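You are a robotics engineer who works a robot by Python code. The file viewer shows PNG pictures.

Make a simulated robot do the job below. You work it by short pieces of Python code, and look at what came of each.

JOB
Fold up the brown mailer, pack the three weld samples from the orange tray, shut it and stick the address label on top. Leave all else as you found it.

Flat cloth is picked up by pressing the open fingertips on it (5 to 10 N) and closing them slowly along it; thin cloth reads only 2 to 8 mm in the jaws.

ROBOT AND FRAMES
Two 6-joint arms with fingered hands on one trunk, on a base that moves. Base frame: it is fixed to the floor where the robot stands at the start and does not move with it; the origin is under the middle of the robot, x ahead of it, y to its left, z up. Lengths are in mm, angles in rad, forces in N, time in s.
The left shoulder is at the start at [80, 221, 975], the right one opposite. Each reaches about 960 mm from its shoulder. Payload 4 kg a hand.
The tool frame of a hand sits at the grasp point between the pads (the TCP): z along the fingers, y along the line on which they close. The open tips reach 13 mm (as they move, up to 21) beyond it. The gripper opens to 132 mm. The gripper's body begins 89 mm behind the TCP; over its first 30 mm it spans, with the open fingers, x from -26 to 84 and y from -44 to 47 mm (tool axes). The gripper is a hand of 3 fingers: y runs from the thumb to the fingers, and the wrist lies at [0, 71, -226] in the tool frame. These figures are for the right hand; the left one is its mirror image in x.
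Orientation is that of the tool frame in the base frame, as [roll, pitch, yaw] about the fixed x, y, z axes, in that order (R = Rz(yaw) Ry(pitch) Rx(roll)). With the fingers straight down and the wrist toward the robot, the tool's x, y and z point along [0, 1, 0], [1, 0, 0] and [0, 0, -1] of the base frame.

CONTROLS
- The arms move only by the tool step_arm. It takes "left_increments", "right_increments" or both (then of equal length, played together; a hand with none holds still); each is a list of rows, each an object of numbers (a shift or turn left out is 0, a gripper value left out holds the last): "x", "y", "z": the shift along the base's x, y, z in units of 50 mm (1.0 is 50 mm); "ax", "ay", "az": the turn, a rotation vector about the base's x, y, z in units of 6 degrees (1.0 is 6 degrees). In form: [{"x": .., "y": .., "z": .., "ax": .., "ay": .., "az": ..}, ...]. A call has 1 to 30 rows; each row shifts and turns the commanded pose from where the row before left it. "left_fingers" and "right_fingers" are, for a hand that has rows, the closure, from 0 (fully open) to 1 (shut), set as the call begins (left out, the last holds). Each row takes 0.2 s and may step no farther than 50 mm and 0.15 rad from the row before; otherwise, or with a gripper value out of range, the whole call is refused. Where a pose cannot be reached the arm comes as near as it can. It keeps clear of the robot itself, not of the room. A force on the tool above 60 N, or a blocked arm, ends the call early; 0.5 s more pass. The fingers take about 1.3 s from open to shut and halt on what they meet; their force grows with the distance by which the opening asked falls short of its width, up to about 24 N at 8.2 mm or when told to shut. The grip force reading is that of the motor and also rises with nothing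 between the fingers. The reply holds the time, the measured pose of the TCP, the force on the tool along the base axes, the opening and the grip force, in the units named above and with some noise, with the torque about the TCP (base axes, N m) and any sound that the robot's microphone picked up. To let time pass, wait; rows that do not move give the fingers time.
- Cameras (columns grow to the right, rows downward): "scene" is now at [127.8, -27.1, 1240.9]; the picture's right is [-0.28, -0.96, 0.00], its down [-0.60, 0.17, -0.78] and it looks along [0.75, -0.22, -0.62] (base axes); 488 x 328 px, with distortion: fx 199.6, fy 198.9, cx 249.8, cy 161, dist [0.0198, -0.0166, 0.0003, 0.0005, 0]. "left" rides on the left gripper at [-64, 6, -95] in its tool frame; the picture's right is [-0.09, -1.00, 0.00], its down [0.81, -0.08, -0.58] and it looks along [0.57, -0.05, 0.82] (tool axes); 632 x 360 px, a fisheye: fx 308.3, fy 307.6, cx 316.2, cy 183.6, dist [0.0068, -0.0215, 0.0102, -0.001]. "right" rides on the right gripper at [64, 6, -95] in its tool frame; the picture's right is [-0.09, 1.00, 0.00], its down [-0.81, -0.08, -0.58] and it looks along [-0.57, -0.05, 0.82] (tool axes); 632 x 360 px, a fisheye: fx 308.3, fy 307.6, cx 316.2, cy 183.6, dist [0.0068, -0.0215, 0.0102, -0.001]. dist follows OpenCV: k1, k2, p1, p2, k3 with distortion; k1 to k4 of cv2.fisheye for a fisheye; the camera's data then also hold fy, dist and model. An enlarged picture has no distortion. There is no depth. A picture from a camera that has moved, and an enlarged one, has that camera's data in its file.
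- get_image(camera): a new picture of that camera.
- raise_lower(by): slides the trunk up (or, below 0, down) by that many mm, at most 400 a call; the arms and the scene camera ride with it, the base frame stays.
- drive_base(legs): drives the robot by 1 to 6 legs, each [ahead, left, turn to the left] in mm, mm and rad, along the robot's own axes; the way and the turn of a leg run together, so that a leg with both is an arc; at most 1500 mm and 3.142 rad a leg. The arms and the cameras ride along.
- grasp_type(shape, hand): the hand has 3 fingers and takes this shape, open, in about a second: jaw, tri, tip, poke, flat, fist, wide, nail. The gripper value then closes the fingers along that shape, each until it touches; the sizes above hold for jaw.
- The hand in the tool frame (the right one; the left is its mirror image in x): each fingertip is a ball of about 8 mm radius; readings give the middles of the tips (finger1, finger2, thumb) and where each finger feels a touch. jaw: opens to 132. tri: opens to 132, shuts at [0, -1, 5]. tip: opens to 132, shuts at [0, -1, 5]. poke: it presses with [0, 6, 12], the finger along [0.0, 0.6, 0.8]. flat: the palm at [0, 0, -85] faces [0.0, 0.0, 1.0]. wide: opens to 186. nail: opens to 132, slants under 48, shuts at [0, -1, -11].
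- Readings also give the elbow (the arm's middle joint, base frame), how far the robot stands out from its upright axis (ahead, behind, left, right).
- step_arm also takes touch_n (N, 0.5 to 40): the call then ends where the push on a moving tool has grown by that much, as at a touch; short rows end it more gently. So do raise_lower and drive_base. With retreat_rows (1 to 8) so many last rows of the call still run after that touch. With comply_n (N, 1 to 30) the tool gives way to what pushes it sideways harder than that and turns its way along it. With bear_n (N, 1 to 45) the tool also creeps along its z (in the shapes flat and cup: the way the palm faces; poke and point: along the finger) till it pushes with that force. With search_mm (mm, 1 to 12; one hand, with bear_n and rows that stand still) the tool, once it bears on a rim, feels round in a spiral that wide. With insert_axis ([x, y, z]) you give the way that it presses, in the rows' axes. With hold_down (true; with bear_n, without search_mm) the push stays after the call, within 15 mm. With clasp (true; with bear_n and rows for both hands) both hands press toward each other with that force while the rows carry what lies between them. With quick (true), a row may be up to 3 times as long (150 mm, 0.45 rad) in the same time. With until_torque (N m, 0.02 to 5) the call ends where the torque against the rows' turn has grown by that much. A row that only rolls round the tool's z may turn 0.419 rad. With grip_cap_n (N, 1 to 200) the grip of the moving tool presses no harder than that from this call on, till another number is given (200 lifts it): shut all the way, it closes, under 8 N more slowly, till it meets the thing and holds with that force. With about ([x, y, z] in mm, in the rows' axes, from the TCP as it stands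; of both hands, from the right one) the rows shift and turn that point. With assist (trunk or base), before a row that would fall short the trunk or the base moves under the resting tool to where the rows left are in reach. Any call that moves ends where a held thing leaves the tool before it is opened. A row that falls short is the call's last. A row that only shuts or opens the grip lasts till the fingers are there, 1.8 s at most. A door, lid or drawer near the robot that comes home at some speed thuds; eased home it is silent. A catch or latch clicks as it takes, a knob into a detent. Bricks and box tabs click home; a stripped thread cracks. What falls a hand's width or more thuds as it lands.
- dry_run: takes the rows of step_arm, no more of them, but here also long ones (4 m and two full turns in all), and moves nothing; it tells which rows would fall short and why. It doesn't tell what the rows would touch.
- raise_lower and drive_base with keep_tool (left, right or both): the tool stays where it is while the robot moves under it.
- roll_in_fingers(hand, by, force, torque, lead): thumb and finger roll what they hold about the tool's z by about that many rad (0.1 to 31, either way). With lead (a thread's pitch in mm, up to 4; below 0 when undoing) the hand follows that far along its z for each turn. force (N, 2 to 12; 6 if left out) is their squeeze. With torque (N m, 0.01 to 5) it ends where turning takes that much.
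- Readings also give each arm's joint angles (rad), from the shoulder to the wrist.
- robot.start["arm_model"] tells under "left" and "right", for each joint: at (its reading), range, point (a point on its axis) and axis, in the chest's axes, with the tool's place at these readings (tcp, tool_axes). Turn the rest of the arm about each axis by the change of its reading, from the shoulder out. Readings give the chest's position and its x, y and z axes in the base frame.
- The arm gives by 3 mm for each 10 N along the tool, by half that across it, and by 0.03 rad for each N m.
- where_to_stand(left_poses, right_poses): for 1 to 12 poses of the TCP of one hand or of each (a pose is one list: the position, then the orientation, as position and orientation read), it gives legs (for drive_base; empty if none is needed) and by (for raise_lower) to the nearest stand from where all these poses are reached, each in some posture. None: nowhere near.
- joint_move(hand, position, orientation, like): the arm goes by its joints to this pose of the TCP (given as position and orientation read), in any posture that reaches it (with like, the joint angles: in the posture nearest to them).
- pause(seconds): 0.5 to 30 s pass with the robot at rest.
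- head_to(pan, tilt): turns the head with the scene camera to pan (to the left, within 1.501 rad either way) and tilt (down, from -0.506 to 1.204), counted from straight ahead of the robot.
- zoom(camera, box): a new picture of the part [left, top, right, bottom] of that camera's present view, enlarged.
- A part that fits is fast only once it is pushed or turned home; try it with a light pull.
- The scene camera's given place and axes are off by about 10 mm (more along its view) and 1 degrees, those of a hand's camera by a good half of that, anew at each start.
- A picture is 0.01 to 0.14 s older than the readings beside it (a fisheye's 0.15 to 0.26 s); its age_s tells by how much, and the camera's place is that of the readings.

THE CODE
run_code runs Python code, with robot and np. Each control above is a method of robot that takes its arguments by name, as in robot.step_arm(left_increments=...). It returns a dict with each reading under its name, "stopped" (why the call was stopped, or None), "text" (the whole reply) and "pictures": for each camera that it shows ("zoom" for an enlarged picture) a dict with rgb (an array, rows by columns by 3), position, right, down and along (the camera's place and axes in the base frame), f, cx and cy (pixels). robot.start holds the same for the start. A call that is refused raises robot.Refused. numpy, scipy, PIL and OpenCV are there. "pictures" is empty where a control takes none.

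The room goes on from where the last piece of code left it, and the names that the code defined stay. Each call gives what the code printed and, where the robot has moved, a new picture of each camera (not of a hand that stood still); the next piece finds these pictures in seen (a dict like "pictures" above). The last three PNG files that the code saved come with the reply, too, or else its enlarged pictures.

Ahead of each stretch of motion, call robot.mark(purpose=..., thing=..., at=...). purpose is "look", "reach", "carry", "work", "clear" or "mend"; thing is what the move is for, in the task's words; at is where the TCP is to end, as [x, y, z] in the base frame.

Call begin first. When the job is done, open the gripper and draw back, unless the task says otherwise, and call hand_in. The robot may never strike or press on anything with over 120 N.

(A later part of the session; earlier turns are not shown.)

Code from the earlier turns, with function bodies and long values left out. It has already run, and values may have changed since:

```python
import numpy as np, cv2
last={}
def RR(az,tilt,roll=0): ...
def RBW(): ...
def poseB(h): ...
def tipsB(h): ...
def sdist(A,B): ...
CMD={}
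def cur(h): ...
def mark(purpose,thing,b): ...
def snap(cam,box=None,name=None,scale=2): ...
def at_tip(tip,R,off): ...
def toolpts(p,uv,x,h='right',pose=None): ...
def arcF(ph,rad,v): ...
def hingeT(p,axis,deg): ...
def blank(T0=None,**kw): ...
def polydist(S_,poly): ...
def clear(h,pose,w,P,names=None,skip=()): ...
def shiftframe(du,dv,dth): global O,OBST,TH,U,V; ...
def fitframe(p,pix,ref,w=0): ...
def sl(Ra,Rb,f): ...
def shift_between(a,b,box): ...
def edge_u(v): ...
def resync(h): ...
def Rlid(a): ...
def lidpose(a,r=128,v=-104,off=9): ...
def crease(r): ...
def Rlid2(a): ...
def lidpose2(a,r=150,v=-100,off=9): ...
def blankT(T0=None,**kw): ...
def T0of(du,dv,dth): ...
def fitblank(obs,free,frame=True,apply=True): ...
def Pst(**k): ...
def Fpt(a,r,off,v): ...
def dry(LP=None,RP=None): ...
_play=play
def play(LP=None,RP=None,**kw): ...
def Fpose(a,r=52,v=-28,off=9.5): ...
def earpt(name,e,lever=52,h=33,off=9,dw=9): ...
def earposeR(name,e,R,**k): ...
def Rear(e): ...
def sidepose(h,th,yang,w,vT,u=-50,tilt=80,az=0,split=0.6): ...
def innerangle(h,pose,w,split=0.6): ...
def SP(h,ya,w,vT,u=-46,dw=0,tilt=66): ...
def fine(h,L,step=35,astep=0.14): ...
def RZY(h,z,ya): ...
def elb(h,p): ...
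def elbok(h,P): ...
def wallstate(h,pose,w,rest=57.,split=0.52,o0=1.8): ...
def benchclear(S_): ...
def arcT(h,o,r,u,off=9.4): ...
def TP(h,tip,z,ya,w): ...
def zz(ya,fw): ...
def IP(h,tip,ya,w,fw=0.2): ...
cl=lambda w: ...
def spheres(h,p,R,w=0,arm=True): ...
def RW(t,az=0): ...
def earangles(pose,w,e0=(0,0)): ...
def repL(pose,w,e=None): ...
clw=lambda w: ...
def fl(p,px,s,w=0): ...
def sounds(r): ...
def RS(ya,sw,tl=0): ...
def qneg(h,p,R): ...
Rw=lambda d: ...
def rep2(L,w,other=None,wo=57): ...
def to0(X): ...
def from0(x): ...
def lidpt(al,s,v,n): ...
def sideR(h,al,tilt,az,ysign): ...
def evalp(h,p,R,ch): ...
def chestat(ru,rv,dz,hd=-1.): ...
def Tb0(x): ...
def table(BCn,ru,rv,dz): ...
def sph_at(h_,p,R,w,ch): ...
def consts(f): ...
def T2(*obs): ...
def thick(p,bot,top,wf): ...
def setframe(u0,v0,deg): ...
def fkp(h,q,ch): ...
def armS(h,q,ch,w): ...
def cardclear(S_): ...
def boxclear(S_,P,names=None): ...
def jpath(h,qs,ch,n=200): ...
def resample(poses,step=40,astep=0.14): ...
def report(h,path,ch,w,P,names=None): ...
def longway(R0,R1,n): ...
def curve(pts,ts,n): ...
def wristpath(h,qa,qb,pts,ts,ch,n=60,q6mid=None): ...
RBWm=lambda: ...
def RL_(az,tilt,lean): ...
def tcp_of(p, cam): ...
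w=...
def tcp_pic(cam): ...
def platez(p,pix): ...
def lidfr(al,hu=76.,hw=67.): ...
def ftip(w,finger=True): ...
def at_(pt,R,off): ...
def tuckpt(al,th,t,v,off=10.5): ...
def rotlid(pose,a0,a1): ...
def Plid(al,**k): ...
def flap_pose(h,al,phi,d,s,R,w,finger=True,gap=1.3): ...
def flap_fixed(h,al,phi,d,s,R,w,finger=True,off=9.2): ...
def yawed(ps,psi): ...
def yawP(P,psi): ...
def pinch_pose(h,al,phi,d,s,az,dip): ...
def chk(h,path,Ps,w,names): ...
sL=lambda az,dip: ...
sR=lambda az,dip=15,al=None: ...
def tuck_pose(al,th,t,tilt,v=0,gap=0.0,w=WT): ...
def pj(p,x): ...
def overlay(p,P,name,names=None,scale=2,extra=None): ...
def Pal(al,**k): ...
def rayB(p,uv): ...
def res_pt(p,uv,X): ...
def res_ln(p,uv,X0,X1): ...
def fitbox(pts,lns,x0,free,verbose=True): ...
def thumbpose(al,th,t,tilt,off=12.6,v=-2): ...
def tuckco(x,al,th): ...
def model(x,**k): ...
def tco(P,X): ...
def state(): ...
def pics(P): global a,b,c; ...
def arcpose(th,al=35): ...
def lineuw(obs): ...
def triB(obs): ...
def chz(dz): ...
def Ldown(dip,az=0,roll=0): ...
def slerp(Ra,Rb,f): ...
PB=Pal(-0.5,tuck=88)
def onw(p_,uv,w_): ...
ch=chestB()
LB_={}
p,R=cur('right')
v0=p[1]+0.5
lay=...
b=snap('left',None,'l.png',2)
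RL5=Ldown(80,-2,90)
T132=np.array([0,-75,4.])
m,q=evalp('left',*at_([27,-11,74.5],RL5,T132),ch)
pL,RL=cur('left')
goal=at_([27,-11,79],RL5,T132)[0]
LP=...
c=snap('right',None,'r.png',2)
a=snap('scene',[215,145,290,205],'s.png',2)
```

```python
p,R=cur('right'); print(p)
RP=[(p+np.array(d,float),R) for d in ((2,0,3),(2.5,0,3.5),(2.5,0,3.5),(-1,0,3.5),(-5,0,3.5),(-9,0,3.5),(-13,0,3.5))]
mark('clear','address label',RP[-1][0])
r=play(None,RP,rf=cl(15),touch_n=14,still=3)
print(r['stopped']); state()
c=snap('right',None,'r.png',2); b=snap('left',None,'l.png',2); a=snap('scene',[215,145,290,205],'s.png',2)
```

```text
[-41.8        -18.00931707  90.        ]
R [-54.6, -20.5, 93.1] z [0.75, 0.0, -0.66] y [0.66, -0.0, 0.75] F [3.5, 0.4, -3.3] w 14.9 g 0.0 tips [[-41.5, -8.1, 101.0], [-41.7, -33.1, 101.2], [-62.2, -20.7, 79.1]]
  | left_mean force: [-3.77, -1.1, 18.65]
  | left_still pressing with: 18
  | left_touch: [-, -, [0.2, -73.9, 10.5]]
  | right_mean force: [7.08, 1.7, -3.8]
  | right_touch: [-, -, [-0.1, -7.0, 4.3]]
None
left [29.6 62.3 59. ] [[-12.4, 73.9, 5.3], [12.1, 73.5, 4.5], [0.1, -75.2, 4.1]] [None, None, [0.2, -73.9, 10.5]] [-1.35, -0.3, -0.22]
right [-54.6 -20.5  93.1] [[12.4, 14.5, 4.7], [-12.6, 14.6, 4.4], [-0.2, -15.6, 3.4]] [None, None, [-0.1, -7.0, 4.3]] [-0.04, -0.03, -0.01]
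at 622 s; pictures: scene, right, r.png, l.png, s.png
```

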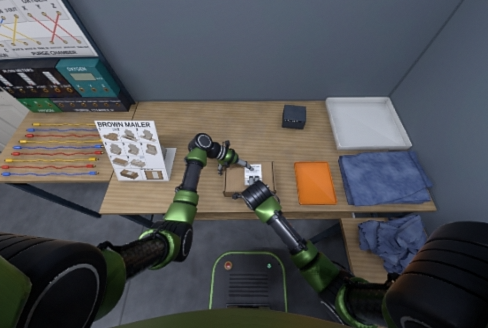

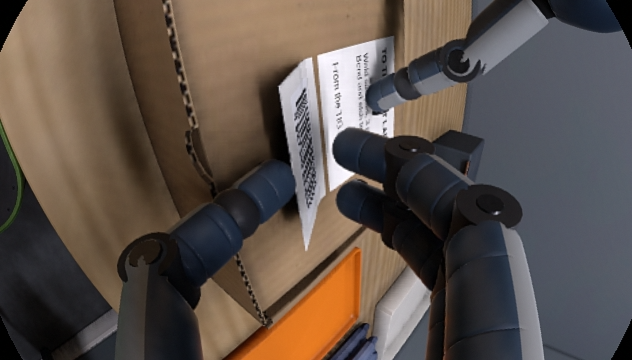

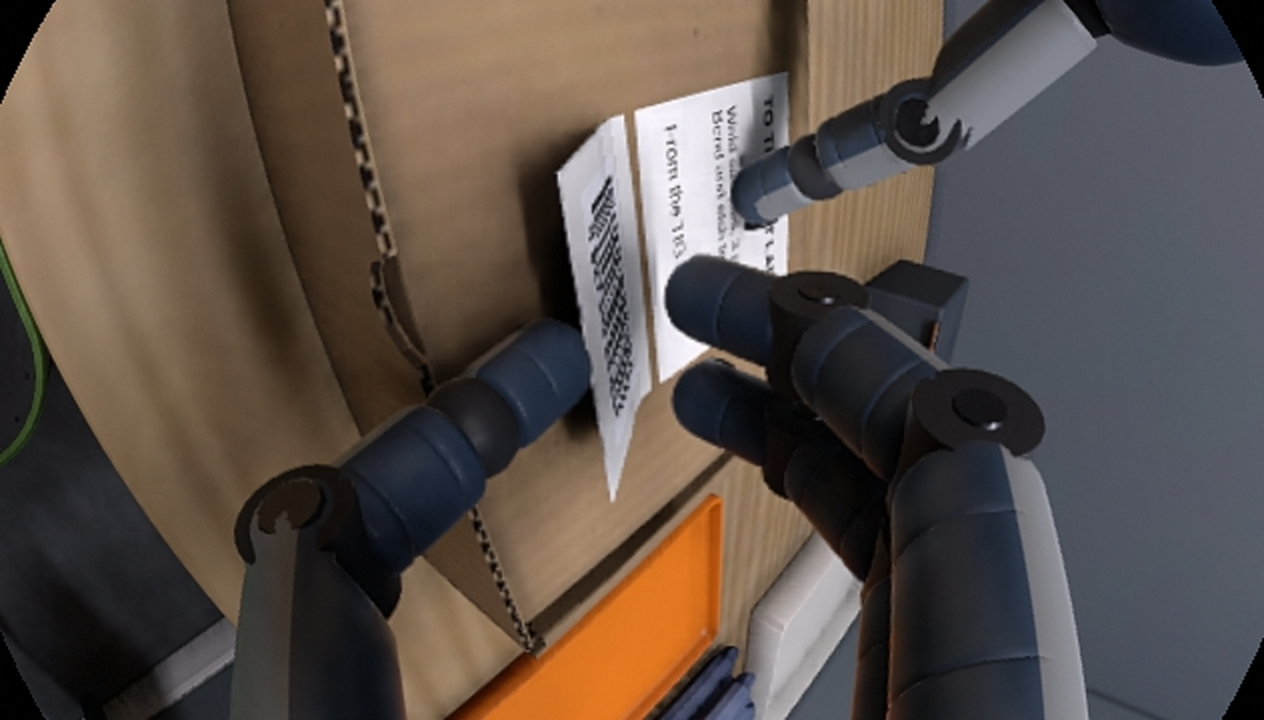

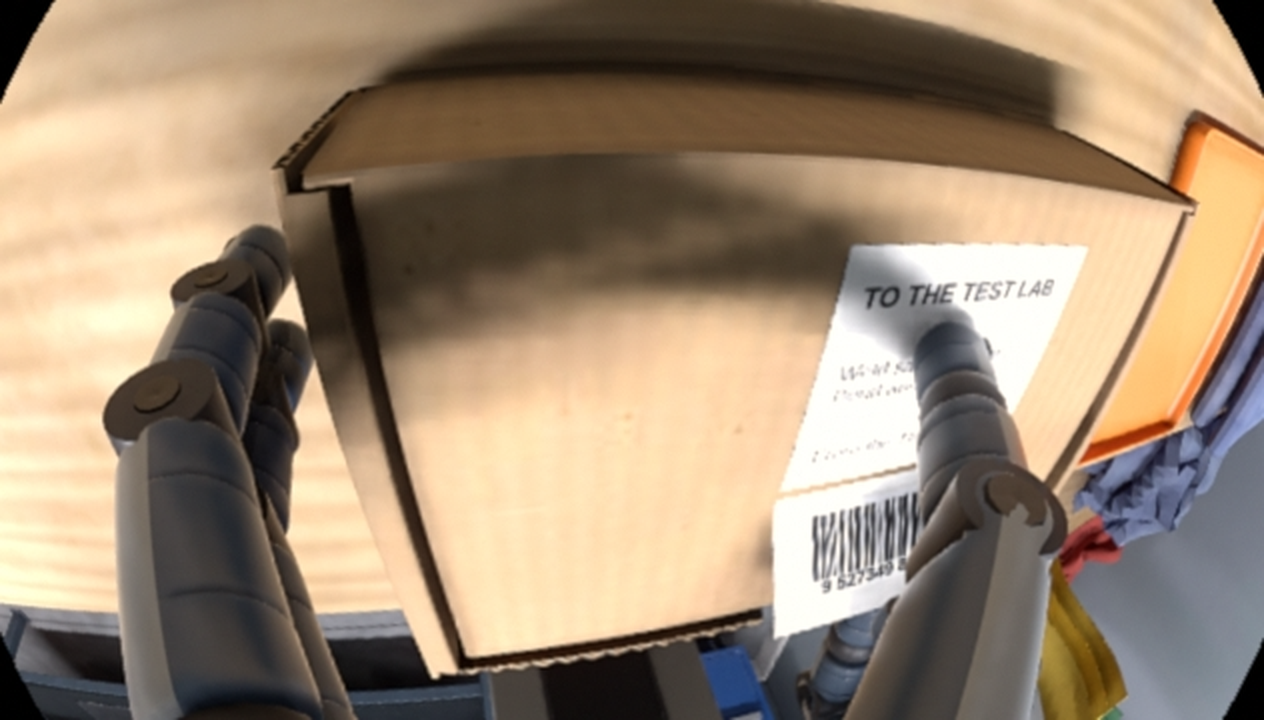

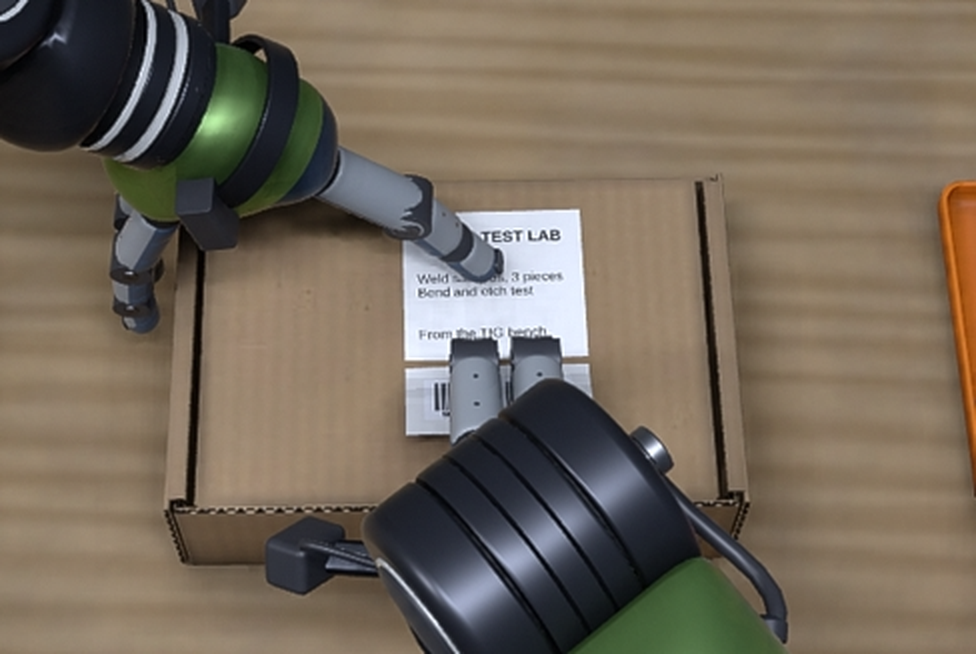

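```python
p,R=cur('right')
RP=[(p+np.array(d,float),R) for d in ((-3,0,-1),(-6,0,-1.5),(-10,0,-1.5),(-14,0,-1),(-18,0,0))]
report('right',RP[-2:],ch,15,PB,['lid','F'])
mark('clear','address label',RP[-1][0])
r=play(None,RP,touch_n=12,still=3)
print(r['stopped']); state()
c=snap('right',None,'r.png',2); b=snap('left',None,'l.png',2); a=snap('scene',[215,145,290,205],'s.png',2)
```

```text
0 [-69. -18.  92.] z [ 0.75  0.   -0.66] m 0.43 [-0.71 -0.22  1.92 -0.1  -1.58  0.67] F 4.9 card 375 low 71
1 [-73. -18.  94.] z [ 0.75  0.   -0.66] m 0.43 [-0.72 -0.23  1.93 -0.1  -1.58  0.68] F 6.8 card 377 low 72
R [-74.6, -18.7, 94.1] z [0.75, 0.0, -0.66] y [0.66, -0.0, 0.75] F [0.1, -0.0, -1.2] w 15.3 g 0.0 tips [[-61.5, -6.3, 102.0], [-61.7, -31.3, 102.2], [-82.3, -18.9, 80.1]]
  | left_mean force: [-2.39, -1.7, 18.43]
  | left_still pressing with: 18
  | left_touch: [-, -, [-0.6, -73.7, 10.9]]
  | right_mean force: [-0.17, 0.01, 0.28]
None
left [29.5 62.  59.3] [[-12.4, 73.9, 5.3], [12.1, 73.5, 4.5], [0.1, -75.2, 4.1]] [None, None, [-0.6, -73.7, 10.9]] [-1.35, -0.26, -0.19]
right [-74.6 -18.7  94.1] [[12.4, 14.5, 4.7], [-12.6, 14.6, 4.4], [-0.2, -15.6, 3.4]] [None, None, [-0.1, -7.0, 4.3]] [0.01, -0.01, 0.02]
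at 625 s; pictures: scene, right, r.png, l.png, s.png
```

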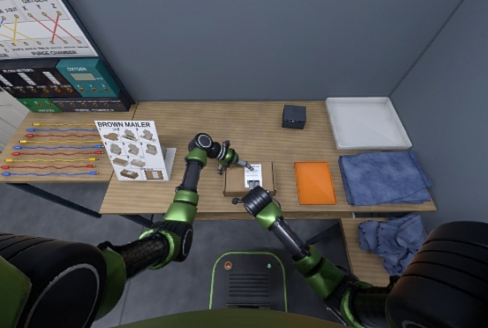

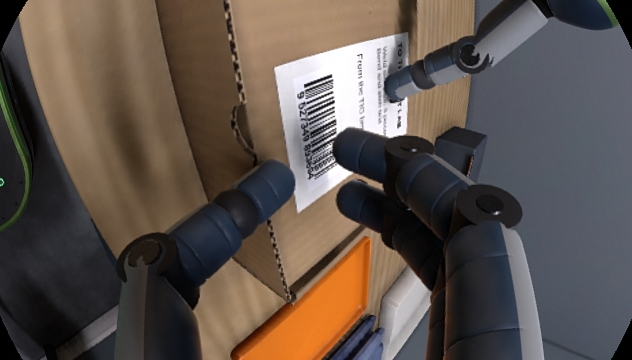

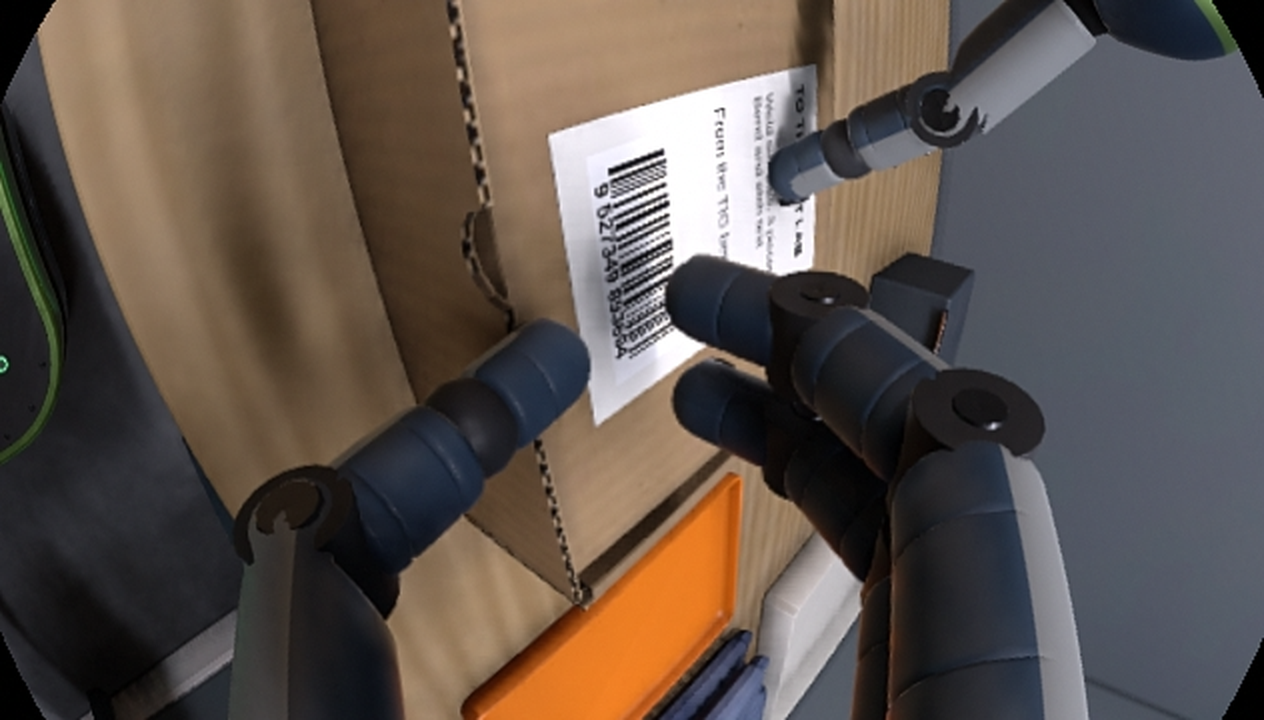

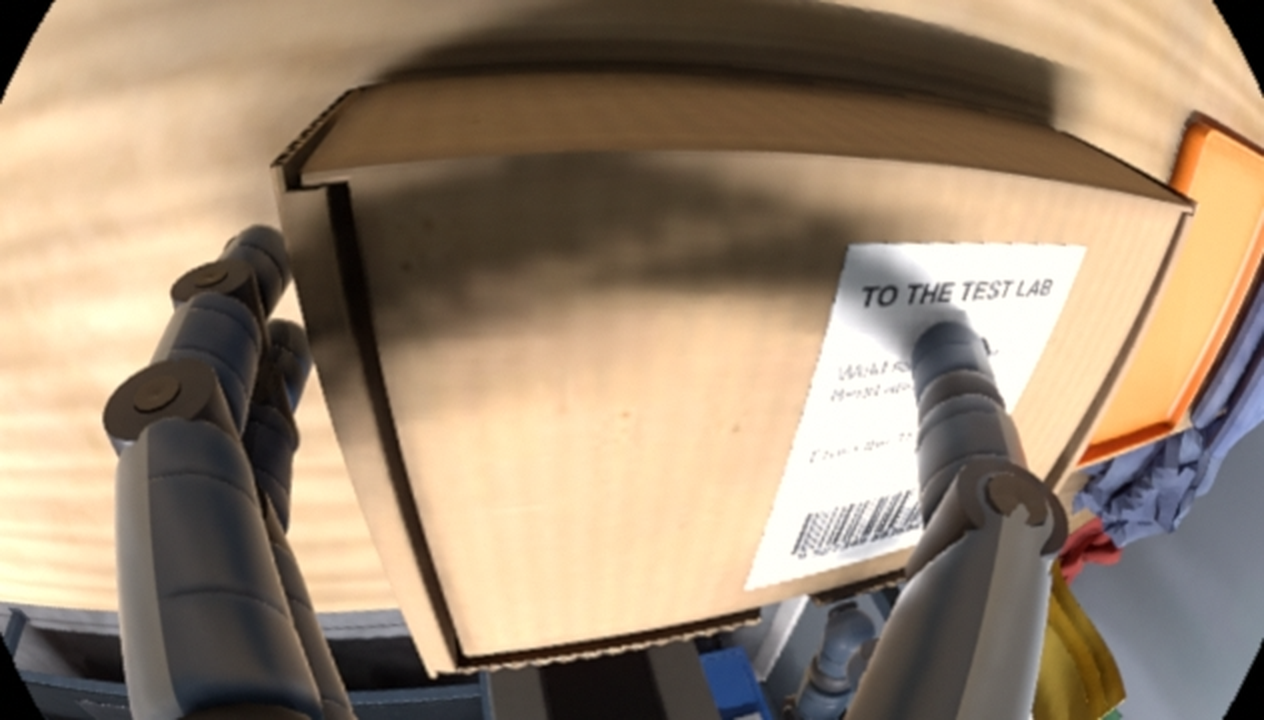

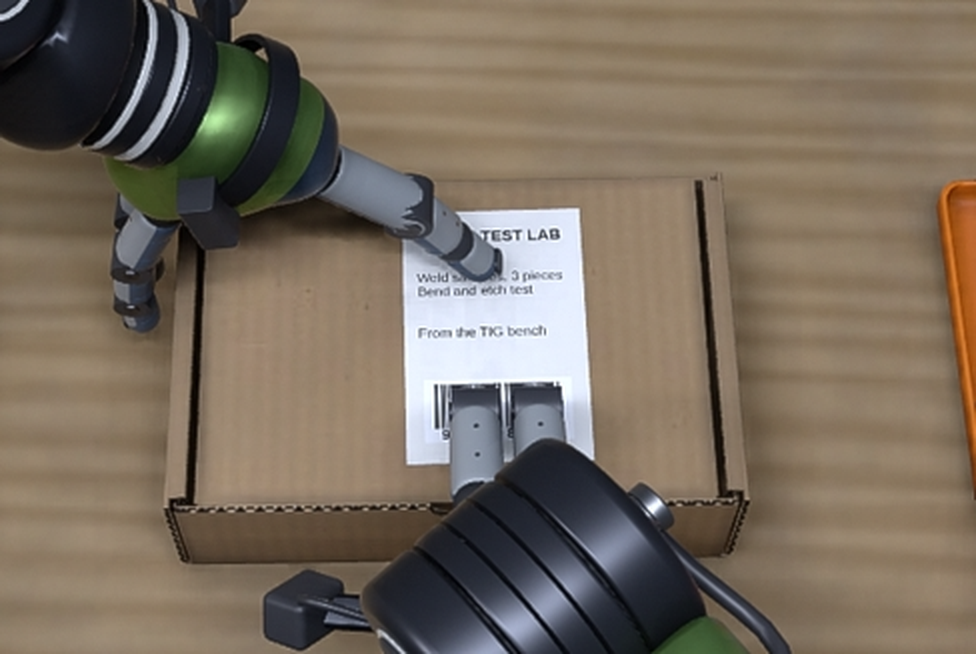

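```python
import inspect
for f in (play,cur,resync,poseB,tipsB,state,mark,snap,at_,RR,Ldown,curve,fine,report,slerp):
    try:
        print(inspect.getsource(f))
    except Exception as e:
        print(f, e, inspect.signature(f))
state()
```

```text
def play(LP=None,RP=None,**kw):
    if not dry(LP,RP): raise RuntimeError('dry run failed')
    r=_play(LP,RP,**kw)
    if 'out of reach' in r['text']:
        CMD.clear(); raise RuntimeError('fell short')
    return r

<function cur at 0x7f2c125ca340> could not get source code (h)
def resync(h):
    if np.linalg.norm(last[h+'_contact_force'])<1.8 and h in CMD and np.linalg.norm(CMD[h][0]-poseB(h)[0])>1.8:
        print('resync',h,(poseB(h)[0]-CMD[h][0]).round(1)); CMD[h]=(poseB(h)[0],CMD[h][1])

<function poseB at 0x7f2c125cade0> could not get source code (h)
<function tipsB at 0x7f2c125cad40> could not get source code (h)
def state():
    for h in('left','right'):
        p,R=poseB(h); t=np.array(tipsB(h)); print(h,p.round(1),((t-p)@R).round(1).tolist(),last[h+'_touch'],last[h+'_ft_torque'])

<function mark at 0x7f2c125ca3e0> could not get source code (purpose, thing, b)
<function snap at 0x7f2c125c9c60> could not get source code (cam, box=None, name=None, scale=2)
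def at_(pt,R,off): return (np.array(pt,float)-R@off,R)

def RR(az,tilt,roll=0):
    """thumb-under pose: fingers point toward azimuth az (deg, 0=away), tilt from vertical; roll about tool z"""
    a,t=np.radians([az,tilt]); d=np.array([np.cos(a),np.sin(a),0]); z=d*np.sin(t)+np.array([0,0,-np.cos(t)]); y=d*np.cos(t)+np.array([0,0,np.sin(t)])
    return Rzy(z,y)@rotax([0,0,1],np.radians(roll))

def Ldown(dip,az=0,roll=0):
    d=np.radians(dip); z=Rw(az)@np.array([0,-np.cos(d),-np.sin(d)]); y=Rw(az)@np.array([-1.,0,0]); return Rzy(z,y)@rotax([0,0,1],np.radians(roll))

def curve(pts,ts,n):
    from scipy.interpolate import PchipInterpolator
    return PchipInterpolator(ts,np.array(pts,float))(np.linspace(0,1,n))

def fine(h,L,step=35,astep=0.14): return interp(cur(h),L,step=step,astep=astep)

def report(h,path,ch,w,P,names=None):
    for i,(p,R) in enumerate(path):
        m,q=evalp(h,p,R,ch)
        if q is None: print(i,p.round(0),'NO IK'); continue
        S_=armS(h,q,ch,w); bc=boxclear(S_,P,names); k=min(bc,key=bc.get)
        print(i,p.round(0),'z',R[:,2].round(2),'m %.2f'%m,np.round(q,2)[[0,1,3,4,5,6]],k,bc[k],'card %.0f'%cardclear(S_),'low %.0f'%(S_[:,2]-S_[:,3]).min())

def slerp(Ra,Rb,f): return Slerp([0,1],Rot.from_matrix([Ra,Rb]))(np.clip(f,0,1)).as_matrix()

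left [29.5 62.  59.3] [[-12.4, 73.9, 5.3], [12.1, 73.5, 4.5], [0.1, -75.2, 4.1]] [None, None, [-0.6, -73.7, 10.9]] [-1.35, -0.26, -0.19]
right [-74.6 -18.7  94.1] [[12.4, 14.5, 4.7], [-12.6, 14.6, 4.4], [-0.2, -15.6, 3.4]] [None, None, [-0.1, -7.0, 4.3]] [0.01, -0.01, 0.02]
at 625 s; pictures: none, as the robot has not moved
```

```python
a=snap('scene',[215,145,290,205],'s0.png',2)
b=snap('right',None,'r0.png',2)
c=snap('left',None,'l0.png',2)
print(cur('left'),cur('right'))
print(last['left_contact_force'],last['right_contact_force'])
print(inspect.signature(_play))
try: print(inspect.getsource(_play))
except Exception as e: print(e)
print(PB.keys() if hasattr(PB,'keys') else type(PB))
```

```text
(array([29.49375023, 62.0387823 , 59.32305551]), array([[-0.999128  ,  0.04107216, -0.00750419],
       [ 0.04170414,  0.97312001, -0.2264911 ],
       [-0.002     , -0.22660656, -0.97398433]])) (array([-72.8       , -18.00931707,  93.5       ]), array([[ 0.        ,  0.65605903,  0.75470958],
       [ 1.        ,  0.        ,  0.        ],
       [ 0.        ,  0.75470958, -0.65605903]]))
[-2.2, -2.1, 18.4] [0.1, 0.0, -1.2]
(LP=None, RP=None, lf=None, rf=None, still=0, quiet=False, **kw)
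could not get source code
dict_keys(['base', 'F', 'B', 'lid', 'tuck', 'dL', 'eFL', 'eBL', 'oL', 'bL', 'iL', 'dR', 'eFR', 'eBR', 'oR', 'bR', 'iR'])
at 625 s; pictures: s0.png, r0.png, l0.png
```

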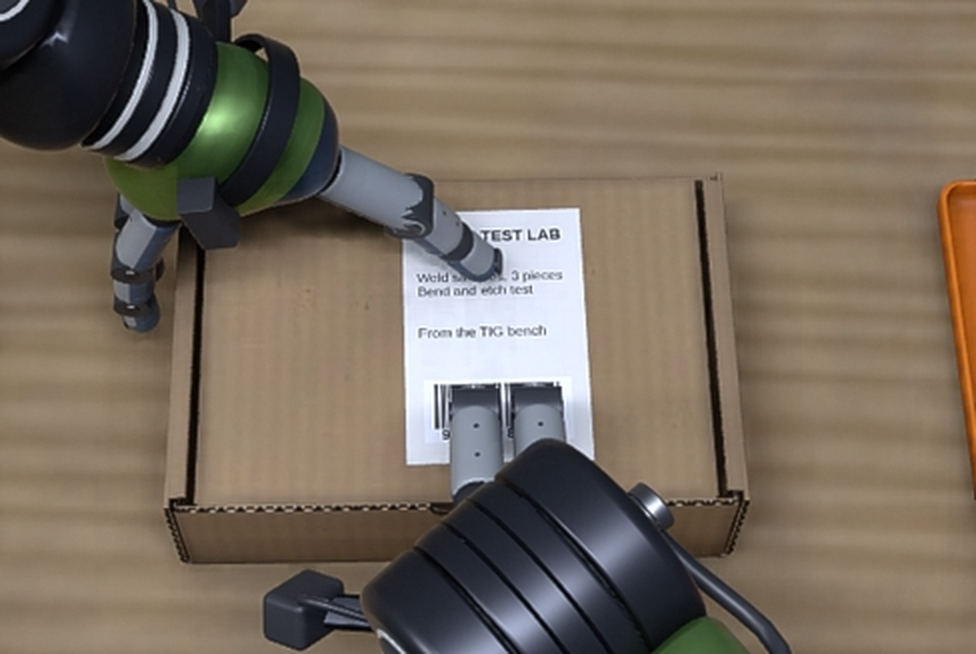

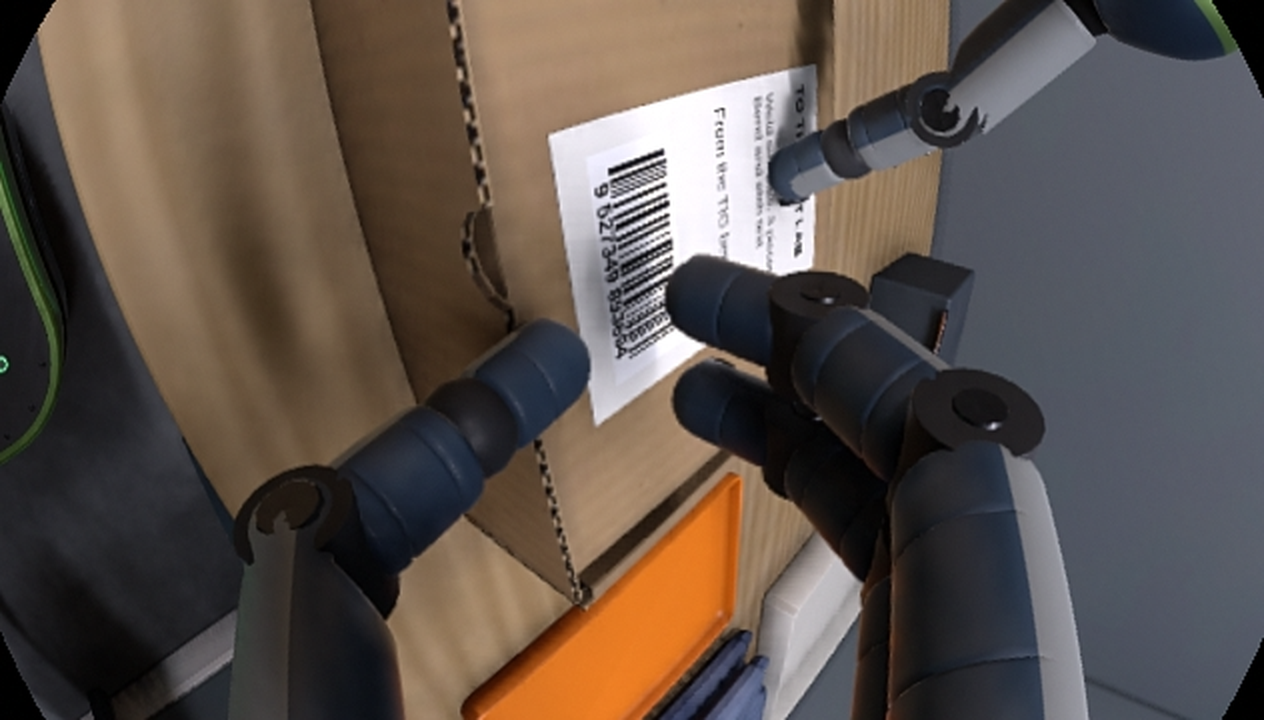

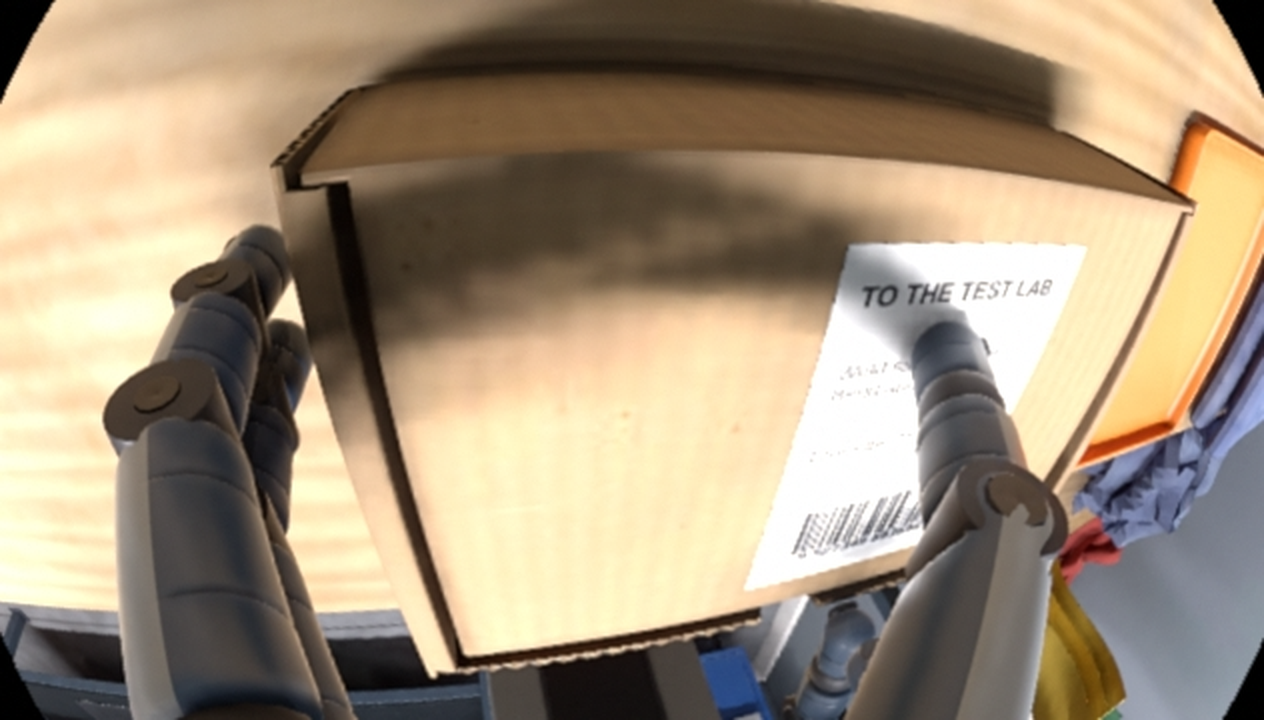

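```python
p0,R0=cur('right')
P=curve([p0,[-95,-50,130],[-105,-130,165],[-105,-190,175]],[0,.3,.7,1],8)
RPc=[(P[i],slerp(R0,RR(0,56),min(1,i/5))) for i in range(1,8)]
report('right',RPc,ch,None if 'w' not in globals() else w,PB)
print(dry(None,RPc))
print(RL5.round(3),T132)
pl,Rl=poseB('left'); print(pl,(pl+Rl@T132).round(1), np.array(tipsB('left')).round(1))
for u in(26,-5,-43):
    p,R=at_([u,-11,79],RL5,T132); print(u,p.round(1),(p+R@np.array([-12,74,5])).round(1),(p+R@np.array([12,74,5])).round(1))
```

```text
0 [-85. -31. 112.] z [ 0.77  0.   -0.64] m 0.41 [-0.72 -0.28  2.02 -0.12 -1.6   0.68] F 26.6 card 399 low 74
1 [-94. -48. 129.] z [ 0.79  0.   -0.62] m 0.41 [-0.71 -0.34  2.1  -0.13 -1.6   0.66] F 42.3 card 422 low 90
2 [-100.  -72.  143.] z [ 0.8  0.  -0.6] m 0.39 [-0.65 -0.4   2.18 -0.13 -1.59  0.61] F 55.5 card 449 low 104
3 [-104. -103.  157.] z [ 0.82  0.   -0.58] m 0.32 [-0.56 -0.47  2.25 -0.13 -1.56  0.52] oR 67.0 card 480 low 117
4 [-105. -133.  166.] z [ 0.83  0.   -0.56] m 0.27 [-0.43 -0.52  2.3  -0.11 -1.52  0.4 ] oR 76.0 card 509 low 126
5 [-105. -161.  172.] z [ 0.83  0.   -0.56] m 0.24 [-0.29 -0.55  2.33 -0.07 -1.51  0.25] oR 91.0 card 535 low 132
6 [-105. -190.  175.] z [ 0.83  0.   -0.56] m 0.22 [-0.13 -0.56  2.35 -0.03 -1.51  0.1 ] oR 109.5 card 560 low 135
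True
[[-0.999  0.034 -0.006]
 [ 0.035  0.984 -0.174]
 [ 0.    -0.174 -0.985]] [  0. -75.   4.]
[29.49375023 62.0387823  59.32305551] [ 26.4 -11.9  72.4] [[ 44.9 132.2  37.4]
 [ 20.4 133.   38.3]
 [ 26.3 -12.1  72.4]]
26 [28.6 63.5 69.9] [ 43.1 135.1  52.1] [ 19.1 135.9  52.1]
-5 [-2.4 63.5 69.9] [ 12.1 135.1  52.1] [-11.9 135.9  52.1]
-43 [-40.4  63.5  69.9] [-25.9 135.1  52.1] [-49.9 135.9  52.1]
at 625 s; pictures: scene
```

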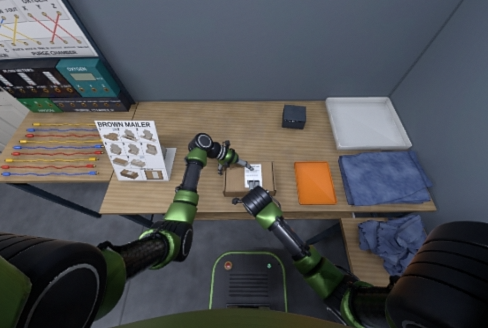

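```python
mark('clear','address label',RPc[-1][0])
r=play(None,RPc,rf=0.0)
state()
a=snap('scene',[215,145,290,205],'s0.png',2)
```

```text
R [-107.3, -189.3, 173.7] z [0.83, 0.0, -0.56] y [0.56, -0.01, 0.83] F [-0.7, -0.0, 0.6] w 131.6 g 0.0 tips [[-61.7, -177.7, 232.6], [-62.0, -201.7, 232.2], [-146.2, -188.5, 109.1]]
  | left_still pressing with: 18
  | left_touch: [-, -, [-0.4, -73.6, 10.5]]
left [29.4 61.8 59.4] [[-12.4, 73.9, 5.3], [12.1, 73.5, 4.5], [0.1, -75.2, 4.1]] [None, None, [-0.4, -73.6, 10.5]] [-1.32, -0.29, -0.17]
right [-107.3 -189.3  173.7] [[12.0, 74.2, 4.8], [-12.0, 73.9, 4.7], [0.4, -75.4, 3.9]] [None, None, [-0.1, -7.0, 4.3]] [0.01, 0.01, -0.01]
at 627 s; pictures: scene, right, s0.png
```

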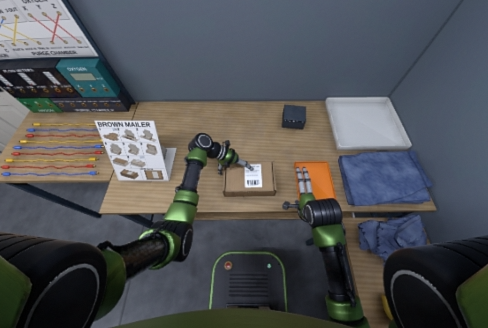

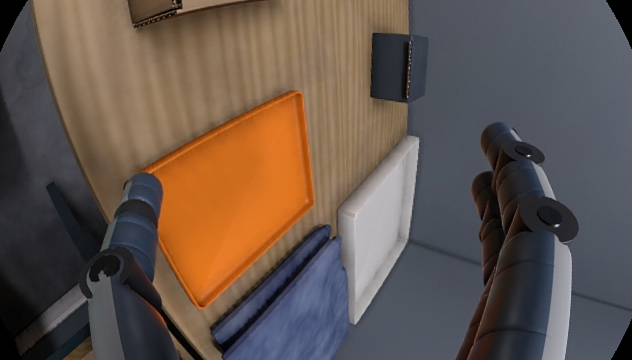

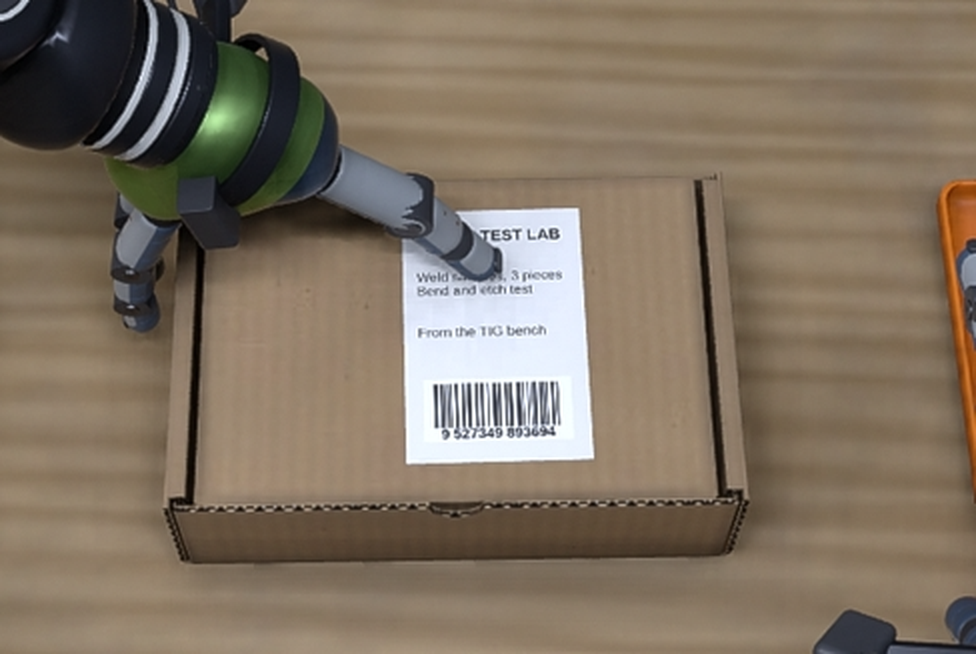

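```python
p0,R0=cur('left')
mark('work','address label',at_([-5,-13,74],RL5,T132)[0])
LP=[(p0+np.array(d,float),R0) for d in([0,0,12],[-3,0,23],[-17,0,28],[-31,0,26])]
r=play(LP,None)
state()
print(np.array(tipsB('left')).round(1),last['left_contact_force'])
a=snap('scene',[215,145,290,205],'s0.png',2)
```

```text
L [-1.7, 63.7, 77.1] z [-0.01, -0.17, -0.98] y [0.03, 0.98, -0.17] F [-0.2, 0.3, -0.7] w 131.6 g 0.1 tips [[13.0, 135.1, 59.0], [-11.5, 135.6, 59.9], [-3.8, -10.0, 86.1]]
left [-1.7 63.7 77.1] [[-12.4, 73.9, 5.3], [12.1, 73.5, 4.5], [-0.3, -74.2, 4.0]] [None, None, [-0.4, -73.6, 10.5]] [0.02, 0.02, 0.01]
right [-105.8 -189.1  172.7] [[12.0, 74.2, 4.8], [-12.0, 73.9, 4.7], [0.4, -75.4, 3.9]] [None, None, [-0.1, -7.0, 4.3]] [0.01, 0.02, 0.01]
[[ 13.  135.1  59. ]
 [-11.5 135.6  59.9]
 [ -3.8 -10.   86.1]] [-0.3, 0.2, -0.7]
at 628 s; pictures: scene, left, s0.png
```

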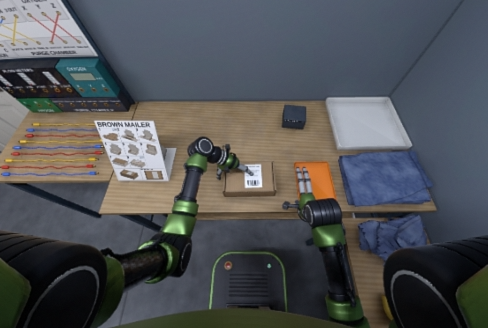

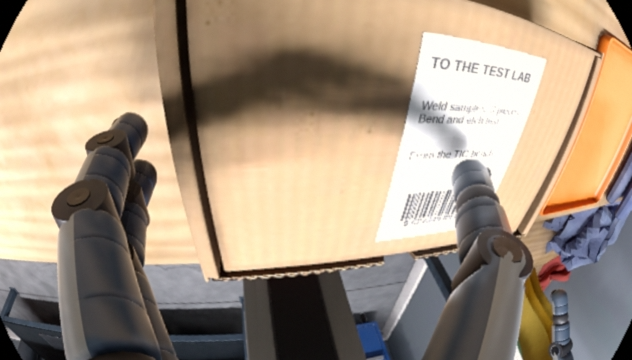

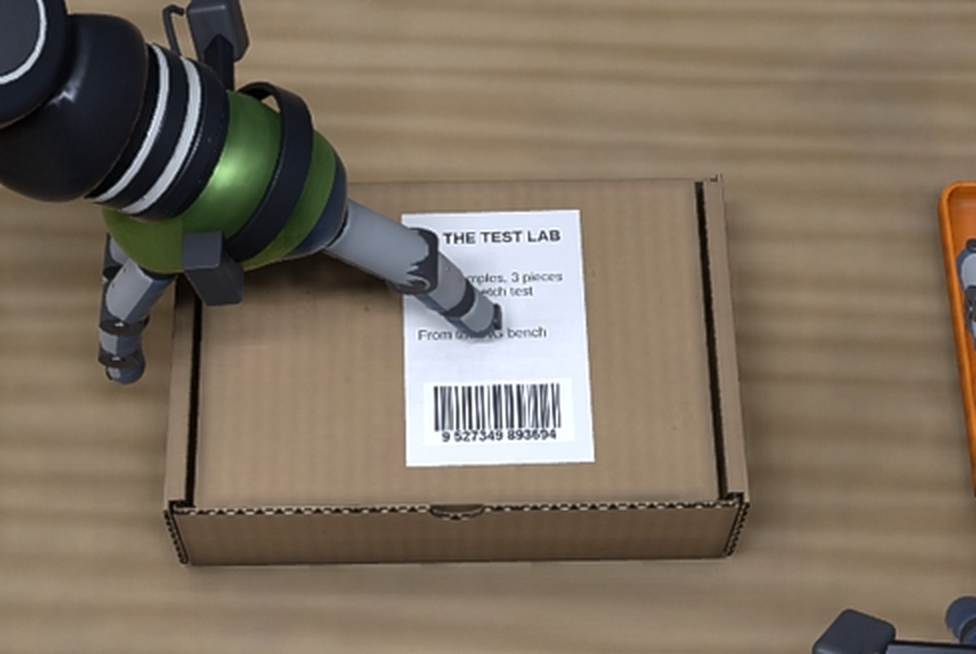

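```python
CMD['left']=poseB('left')
p0,R0=cur('left')
mark('work','address label',p0+[-2,0,-14])
LP=[(p0+np.array([-2,0,-8.]),R0)]+[(p0+np.array([-2,0,-8.]),R0)]*8
r=play(LP,None,bear_n=16,insert_axis=[0,0,-1])
state()
print(np.array(tipsB('left')).round(1),last['left_contact_force'])
a=snap('scene',[215,145,290,205],'s0.png',2)
```

```text
L [-2.8, 62.4, 58.3] z [-0.0, -0.21, -0.98] y [0.04, 0.98, -0.21] F [0.5, 2.2, 16.6] w 131.9 g 0.0 tips [[12.2, 133.0, 37.4], [-12.3, 133.6, 38.2], [-5.6, -13.3, 70.8]]
  | left_mean force: [-0.83, 3.31, 12.38]
  | left_touch: [-, -, [0.0, -75.7, 8.7]]
  | right_mean force: [0.03, -0.12, -0.13]
left [-2.8 62.4 58.3] [[-12.4, 73.9, 5.3], [12.1, 73.5, 4.5], [-0.0, -76.7, 4.0]] [None, None, [0.0, -75.7, 8.7]] [-1.29, -0.24, 0.02]
right [-105.8 -189.5  173.6] [[12.0, 74.2, 4.8], [-12.0, 73.9, 4.7], [0.4, -75.4, 3.9]] [None, None, [-0.1, -7.0, 4.3]] [-0.01, -0.01, 0.01]
[[ 12.2 133.   37.4]
 [-12.3 133.6  38.2]
 [ -5.6 -13.3  70.8]] [0.0, 2.3, 16.6]
at 631 s; pictures: scene, left, s0.png
```

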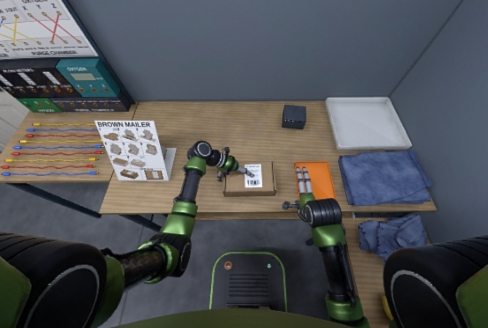

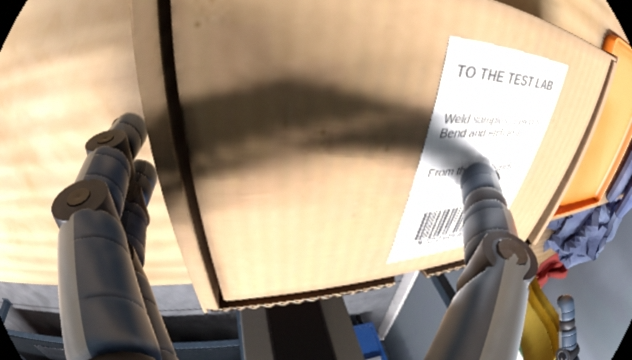

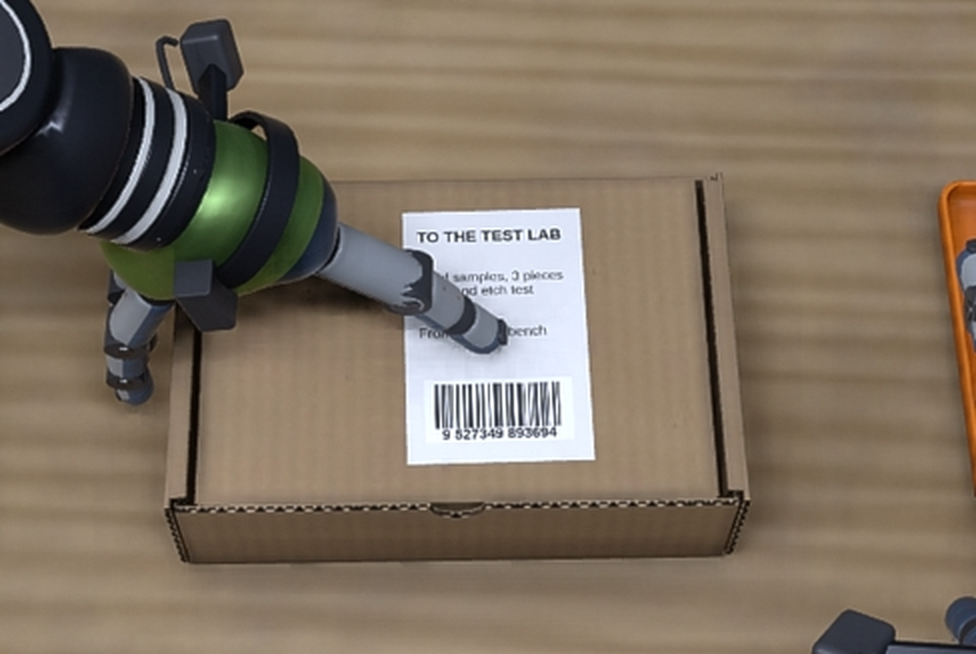

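```python
CMD['left']=poseB('left')
p0,R0=cur('left')
mark('work','address label',p0+[-38,0,0])
LP=[(p0+np.array(d,float),R0) for d in([0,0,12],[-3,0,23],[-20,0,28],[-37,0,24])]
r=play(LP,None)
print(np.array(tipsB('left')).round(1),last['left_contact_force'])
th=np.array(tipsB('left'))[2]
assert r['stopped'] is None and np.linalg.norm(last['left_contact_force'])<3 and abs(th[0]+42)<6, 'check'
CMD['left']=poseB('left')
p0,R0=cur('left')
dz=-(th[2]-78)
LP=[(p0+np.array([-1,0,dz]),R0)]*9
r=play(LP,None,bear_n=16,insert_axis=[0,0,-1])
state()
print(np.array(tipsB('left')).round(1),last['left_contact_force'])
a=snap('scene',[215,145,290,205],'s0.png',2)
```

```text
L [-42.6, 64.5, 74.5] z [-0.01, -0.17, -0.98] y [0.03, 0.98, -0.17] F [0.7, 0.7, 0.0] w 131.0 g 0.1 tips [[-27.7, 135.8, 56.3], [-52.2, 136.4, 57.3], [-45.1, -10.2, 83.8]]
[[-27.7 135.8  56.3]
 [-52.2 136.4  57.3]
 [-45.1 -10.2  83.8]] [0.5, 0.8, 0.0]
L [-43.6, 65.2, 56.5] z [-0.01, -0.22, -0.98] y [0.04, 0.98, -0.22] F [-1.2, 2.3, 15.6] w 131.9 g 0.1 tips [[-28.4, 135.7, 35.4], [-52.9, 136.4, 36.2], [-45.8, -10.8, 69.2]]
  | left_mean force: [-1.22, 3.15, 12.21]
  | left_touch: [-, -, [0.0, -76.0, 8.7]]
  | right_mean force: [-0.02, 0.1, -0.05]
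left [-43.6  65.2  56.5] [[-12.4, 73.9, 5.3], [12.1, 73.5, 4.5], [-0.8, -77.0, 4.1]] [None, None, [0.0, -76.0, 8.7]] [-1.21, -0.27, -0.1]
right [-106.4 -188.4  173.9] [[12.0, 74.2, 4.8], [-12.0, 73.9, 4.7], [0.4, -75.4, 3.9]] [None, None, [-0.1, -7.0, 4.3]] [0.02, -0.01, -0.05]
[[-28.4 135.7  35.4]
 [-52.9 136.4  36.2]
 [-45.8 -10.8  69.2]] [-1.7, 2.0, 15.6]
at 635 s; pictures: scene, left, s0.png
```

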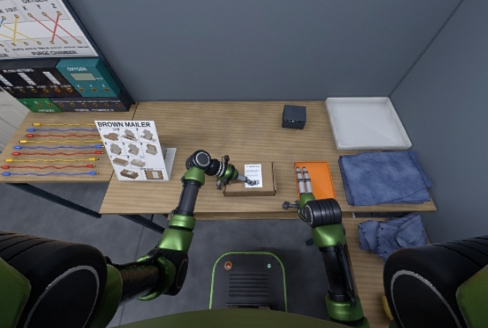

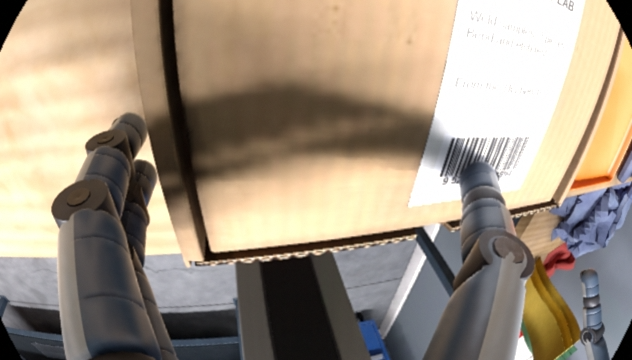

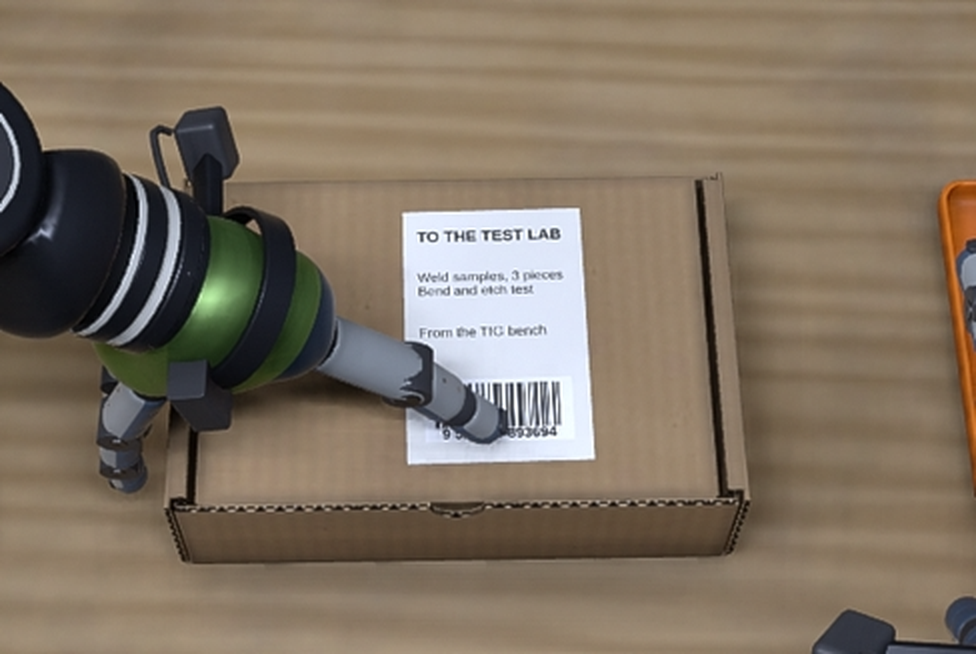

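```python
CMD['left']=poseB('left')
p0,R0=cur('left')
P=curve([p0,p0+[0,1,30],p0+[-5,20,85],p0+[-20,70,125],p0+[-35,120,135]],[0,.2,.5,.78,1],9)
LPc=[(P[i],R0) for i in range(1,9)]
report('left',LPc,ch,w,PB)
print(dry(LPc,None))
print(np.linalg.norm(np.diff(P,axis=0),axis=1).round(0))
```

```text
0 [-44.  66.  75.] z [-0.01 -0.22 -0.98] m 0.46 [-0.1  -0.02  1.68  0.91 -1.55  1.7 ] dL -5.6 card 203 low 55
1 [-44.  67.  95.] z [-0.01 -0.22 -0.98] m 0.42 [-0.1  -0.02  1.74  0.91 -1.59  1.74] iL 7.9 card 209 low 75
2 [-46.  74. 119.] z [-0.01 -0.22 -0.98] m 0.36 [-0.08 -0.02  1.81  0.92 -1.65  1.79] iL 29.9 card 213 low 99
3 [-49.  85. 142.] z [-0.01 -0.22 -0.98] m 0.30 [-0.05 -0.02  1.88  0.93 -1.71  1.82] iL 53.2 card 216 low 121
4 [-54. 104. 162.] z [-0.01 -0.22 -0.98] m 0.23 [-0.01 -0.03  1.94  0.95 -1.78  1.85] iL 78.0 card 217 low 142
5 [-62. 129. 179.] z [-0.01 -0.22 -0.98] m 0.14 [ 0.07 -0.04  2.    0.97 -1.87  1.85] oL 102.8 card 216 low 159
6 [-70. 155. 188.] z [-0.01 -0.22 -0.98] m 0.07 [ 0.14 -0.04  2.04  1.   -1.94  1.83] iL 115.4 card 214 low 167
7 [-79. 185. 192.] z [-0.01 -0.22 -0.98] m -0.01 [ 0.23 -0.05  2.06  1.02 -2.01  1.8 ] oL 125.5 card 213 low 171
True
[18. 21. 25. 25. 28. 31. 29. 31.]
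at 635 s; pictures: scene
```

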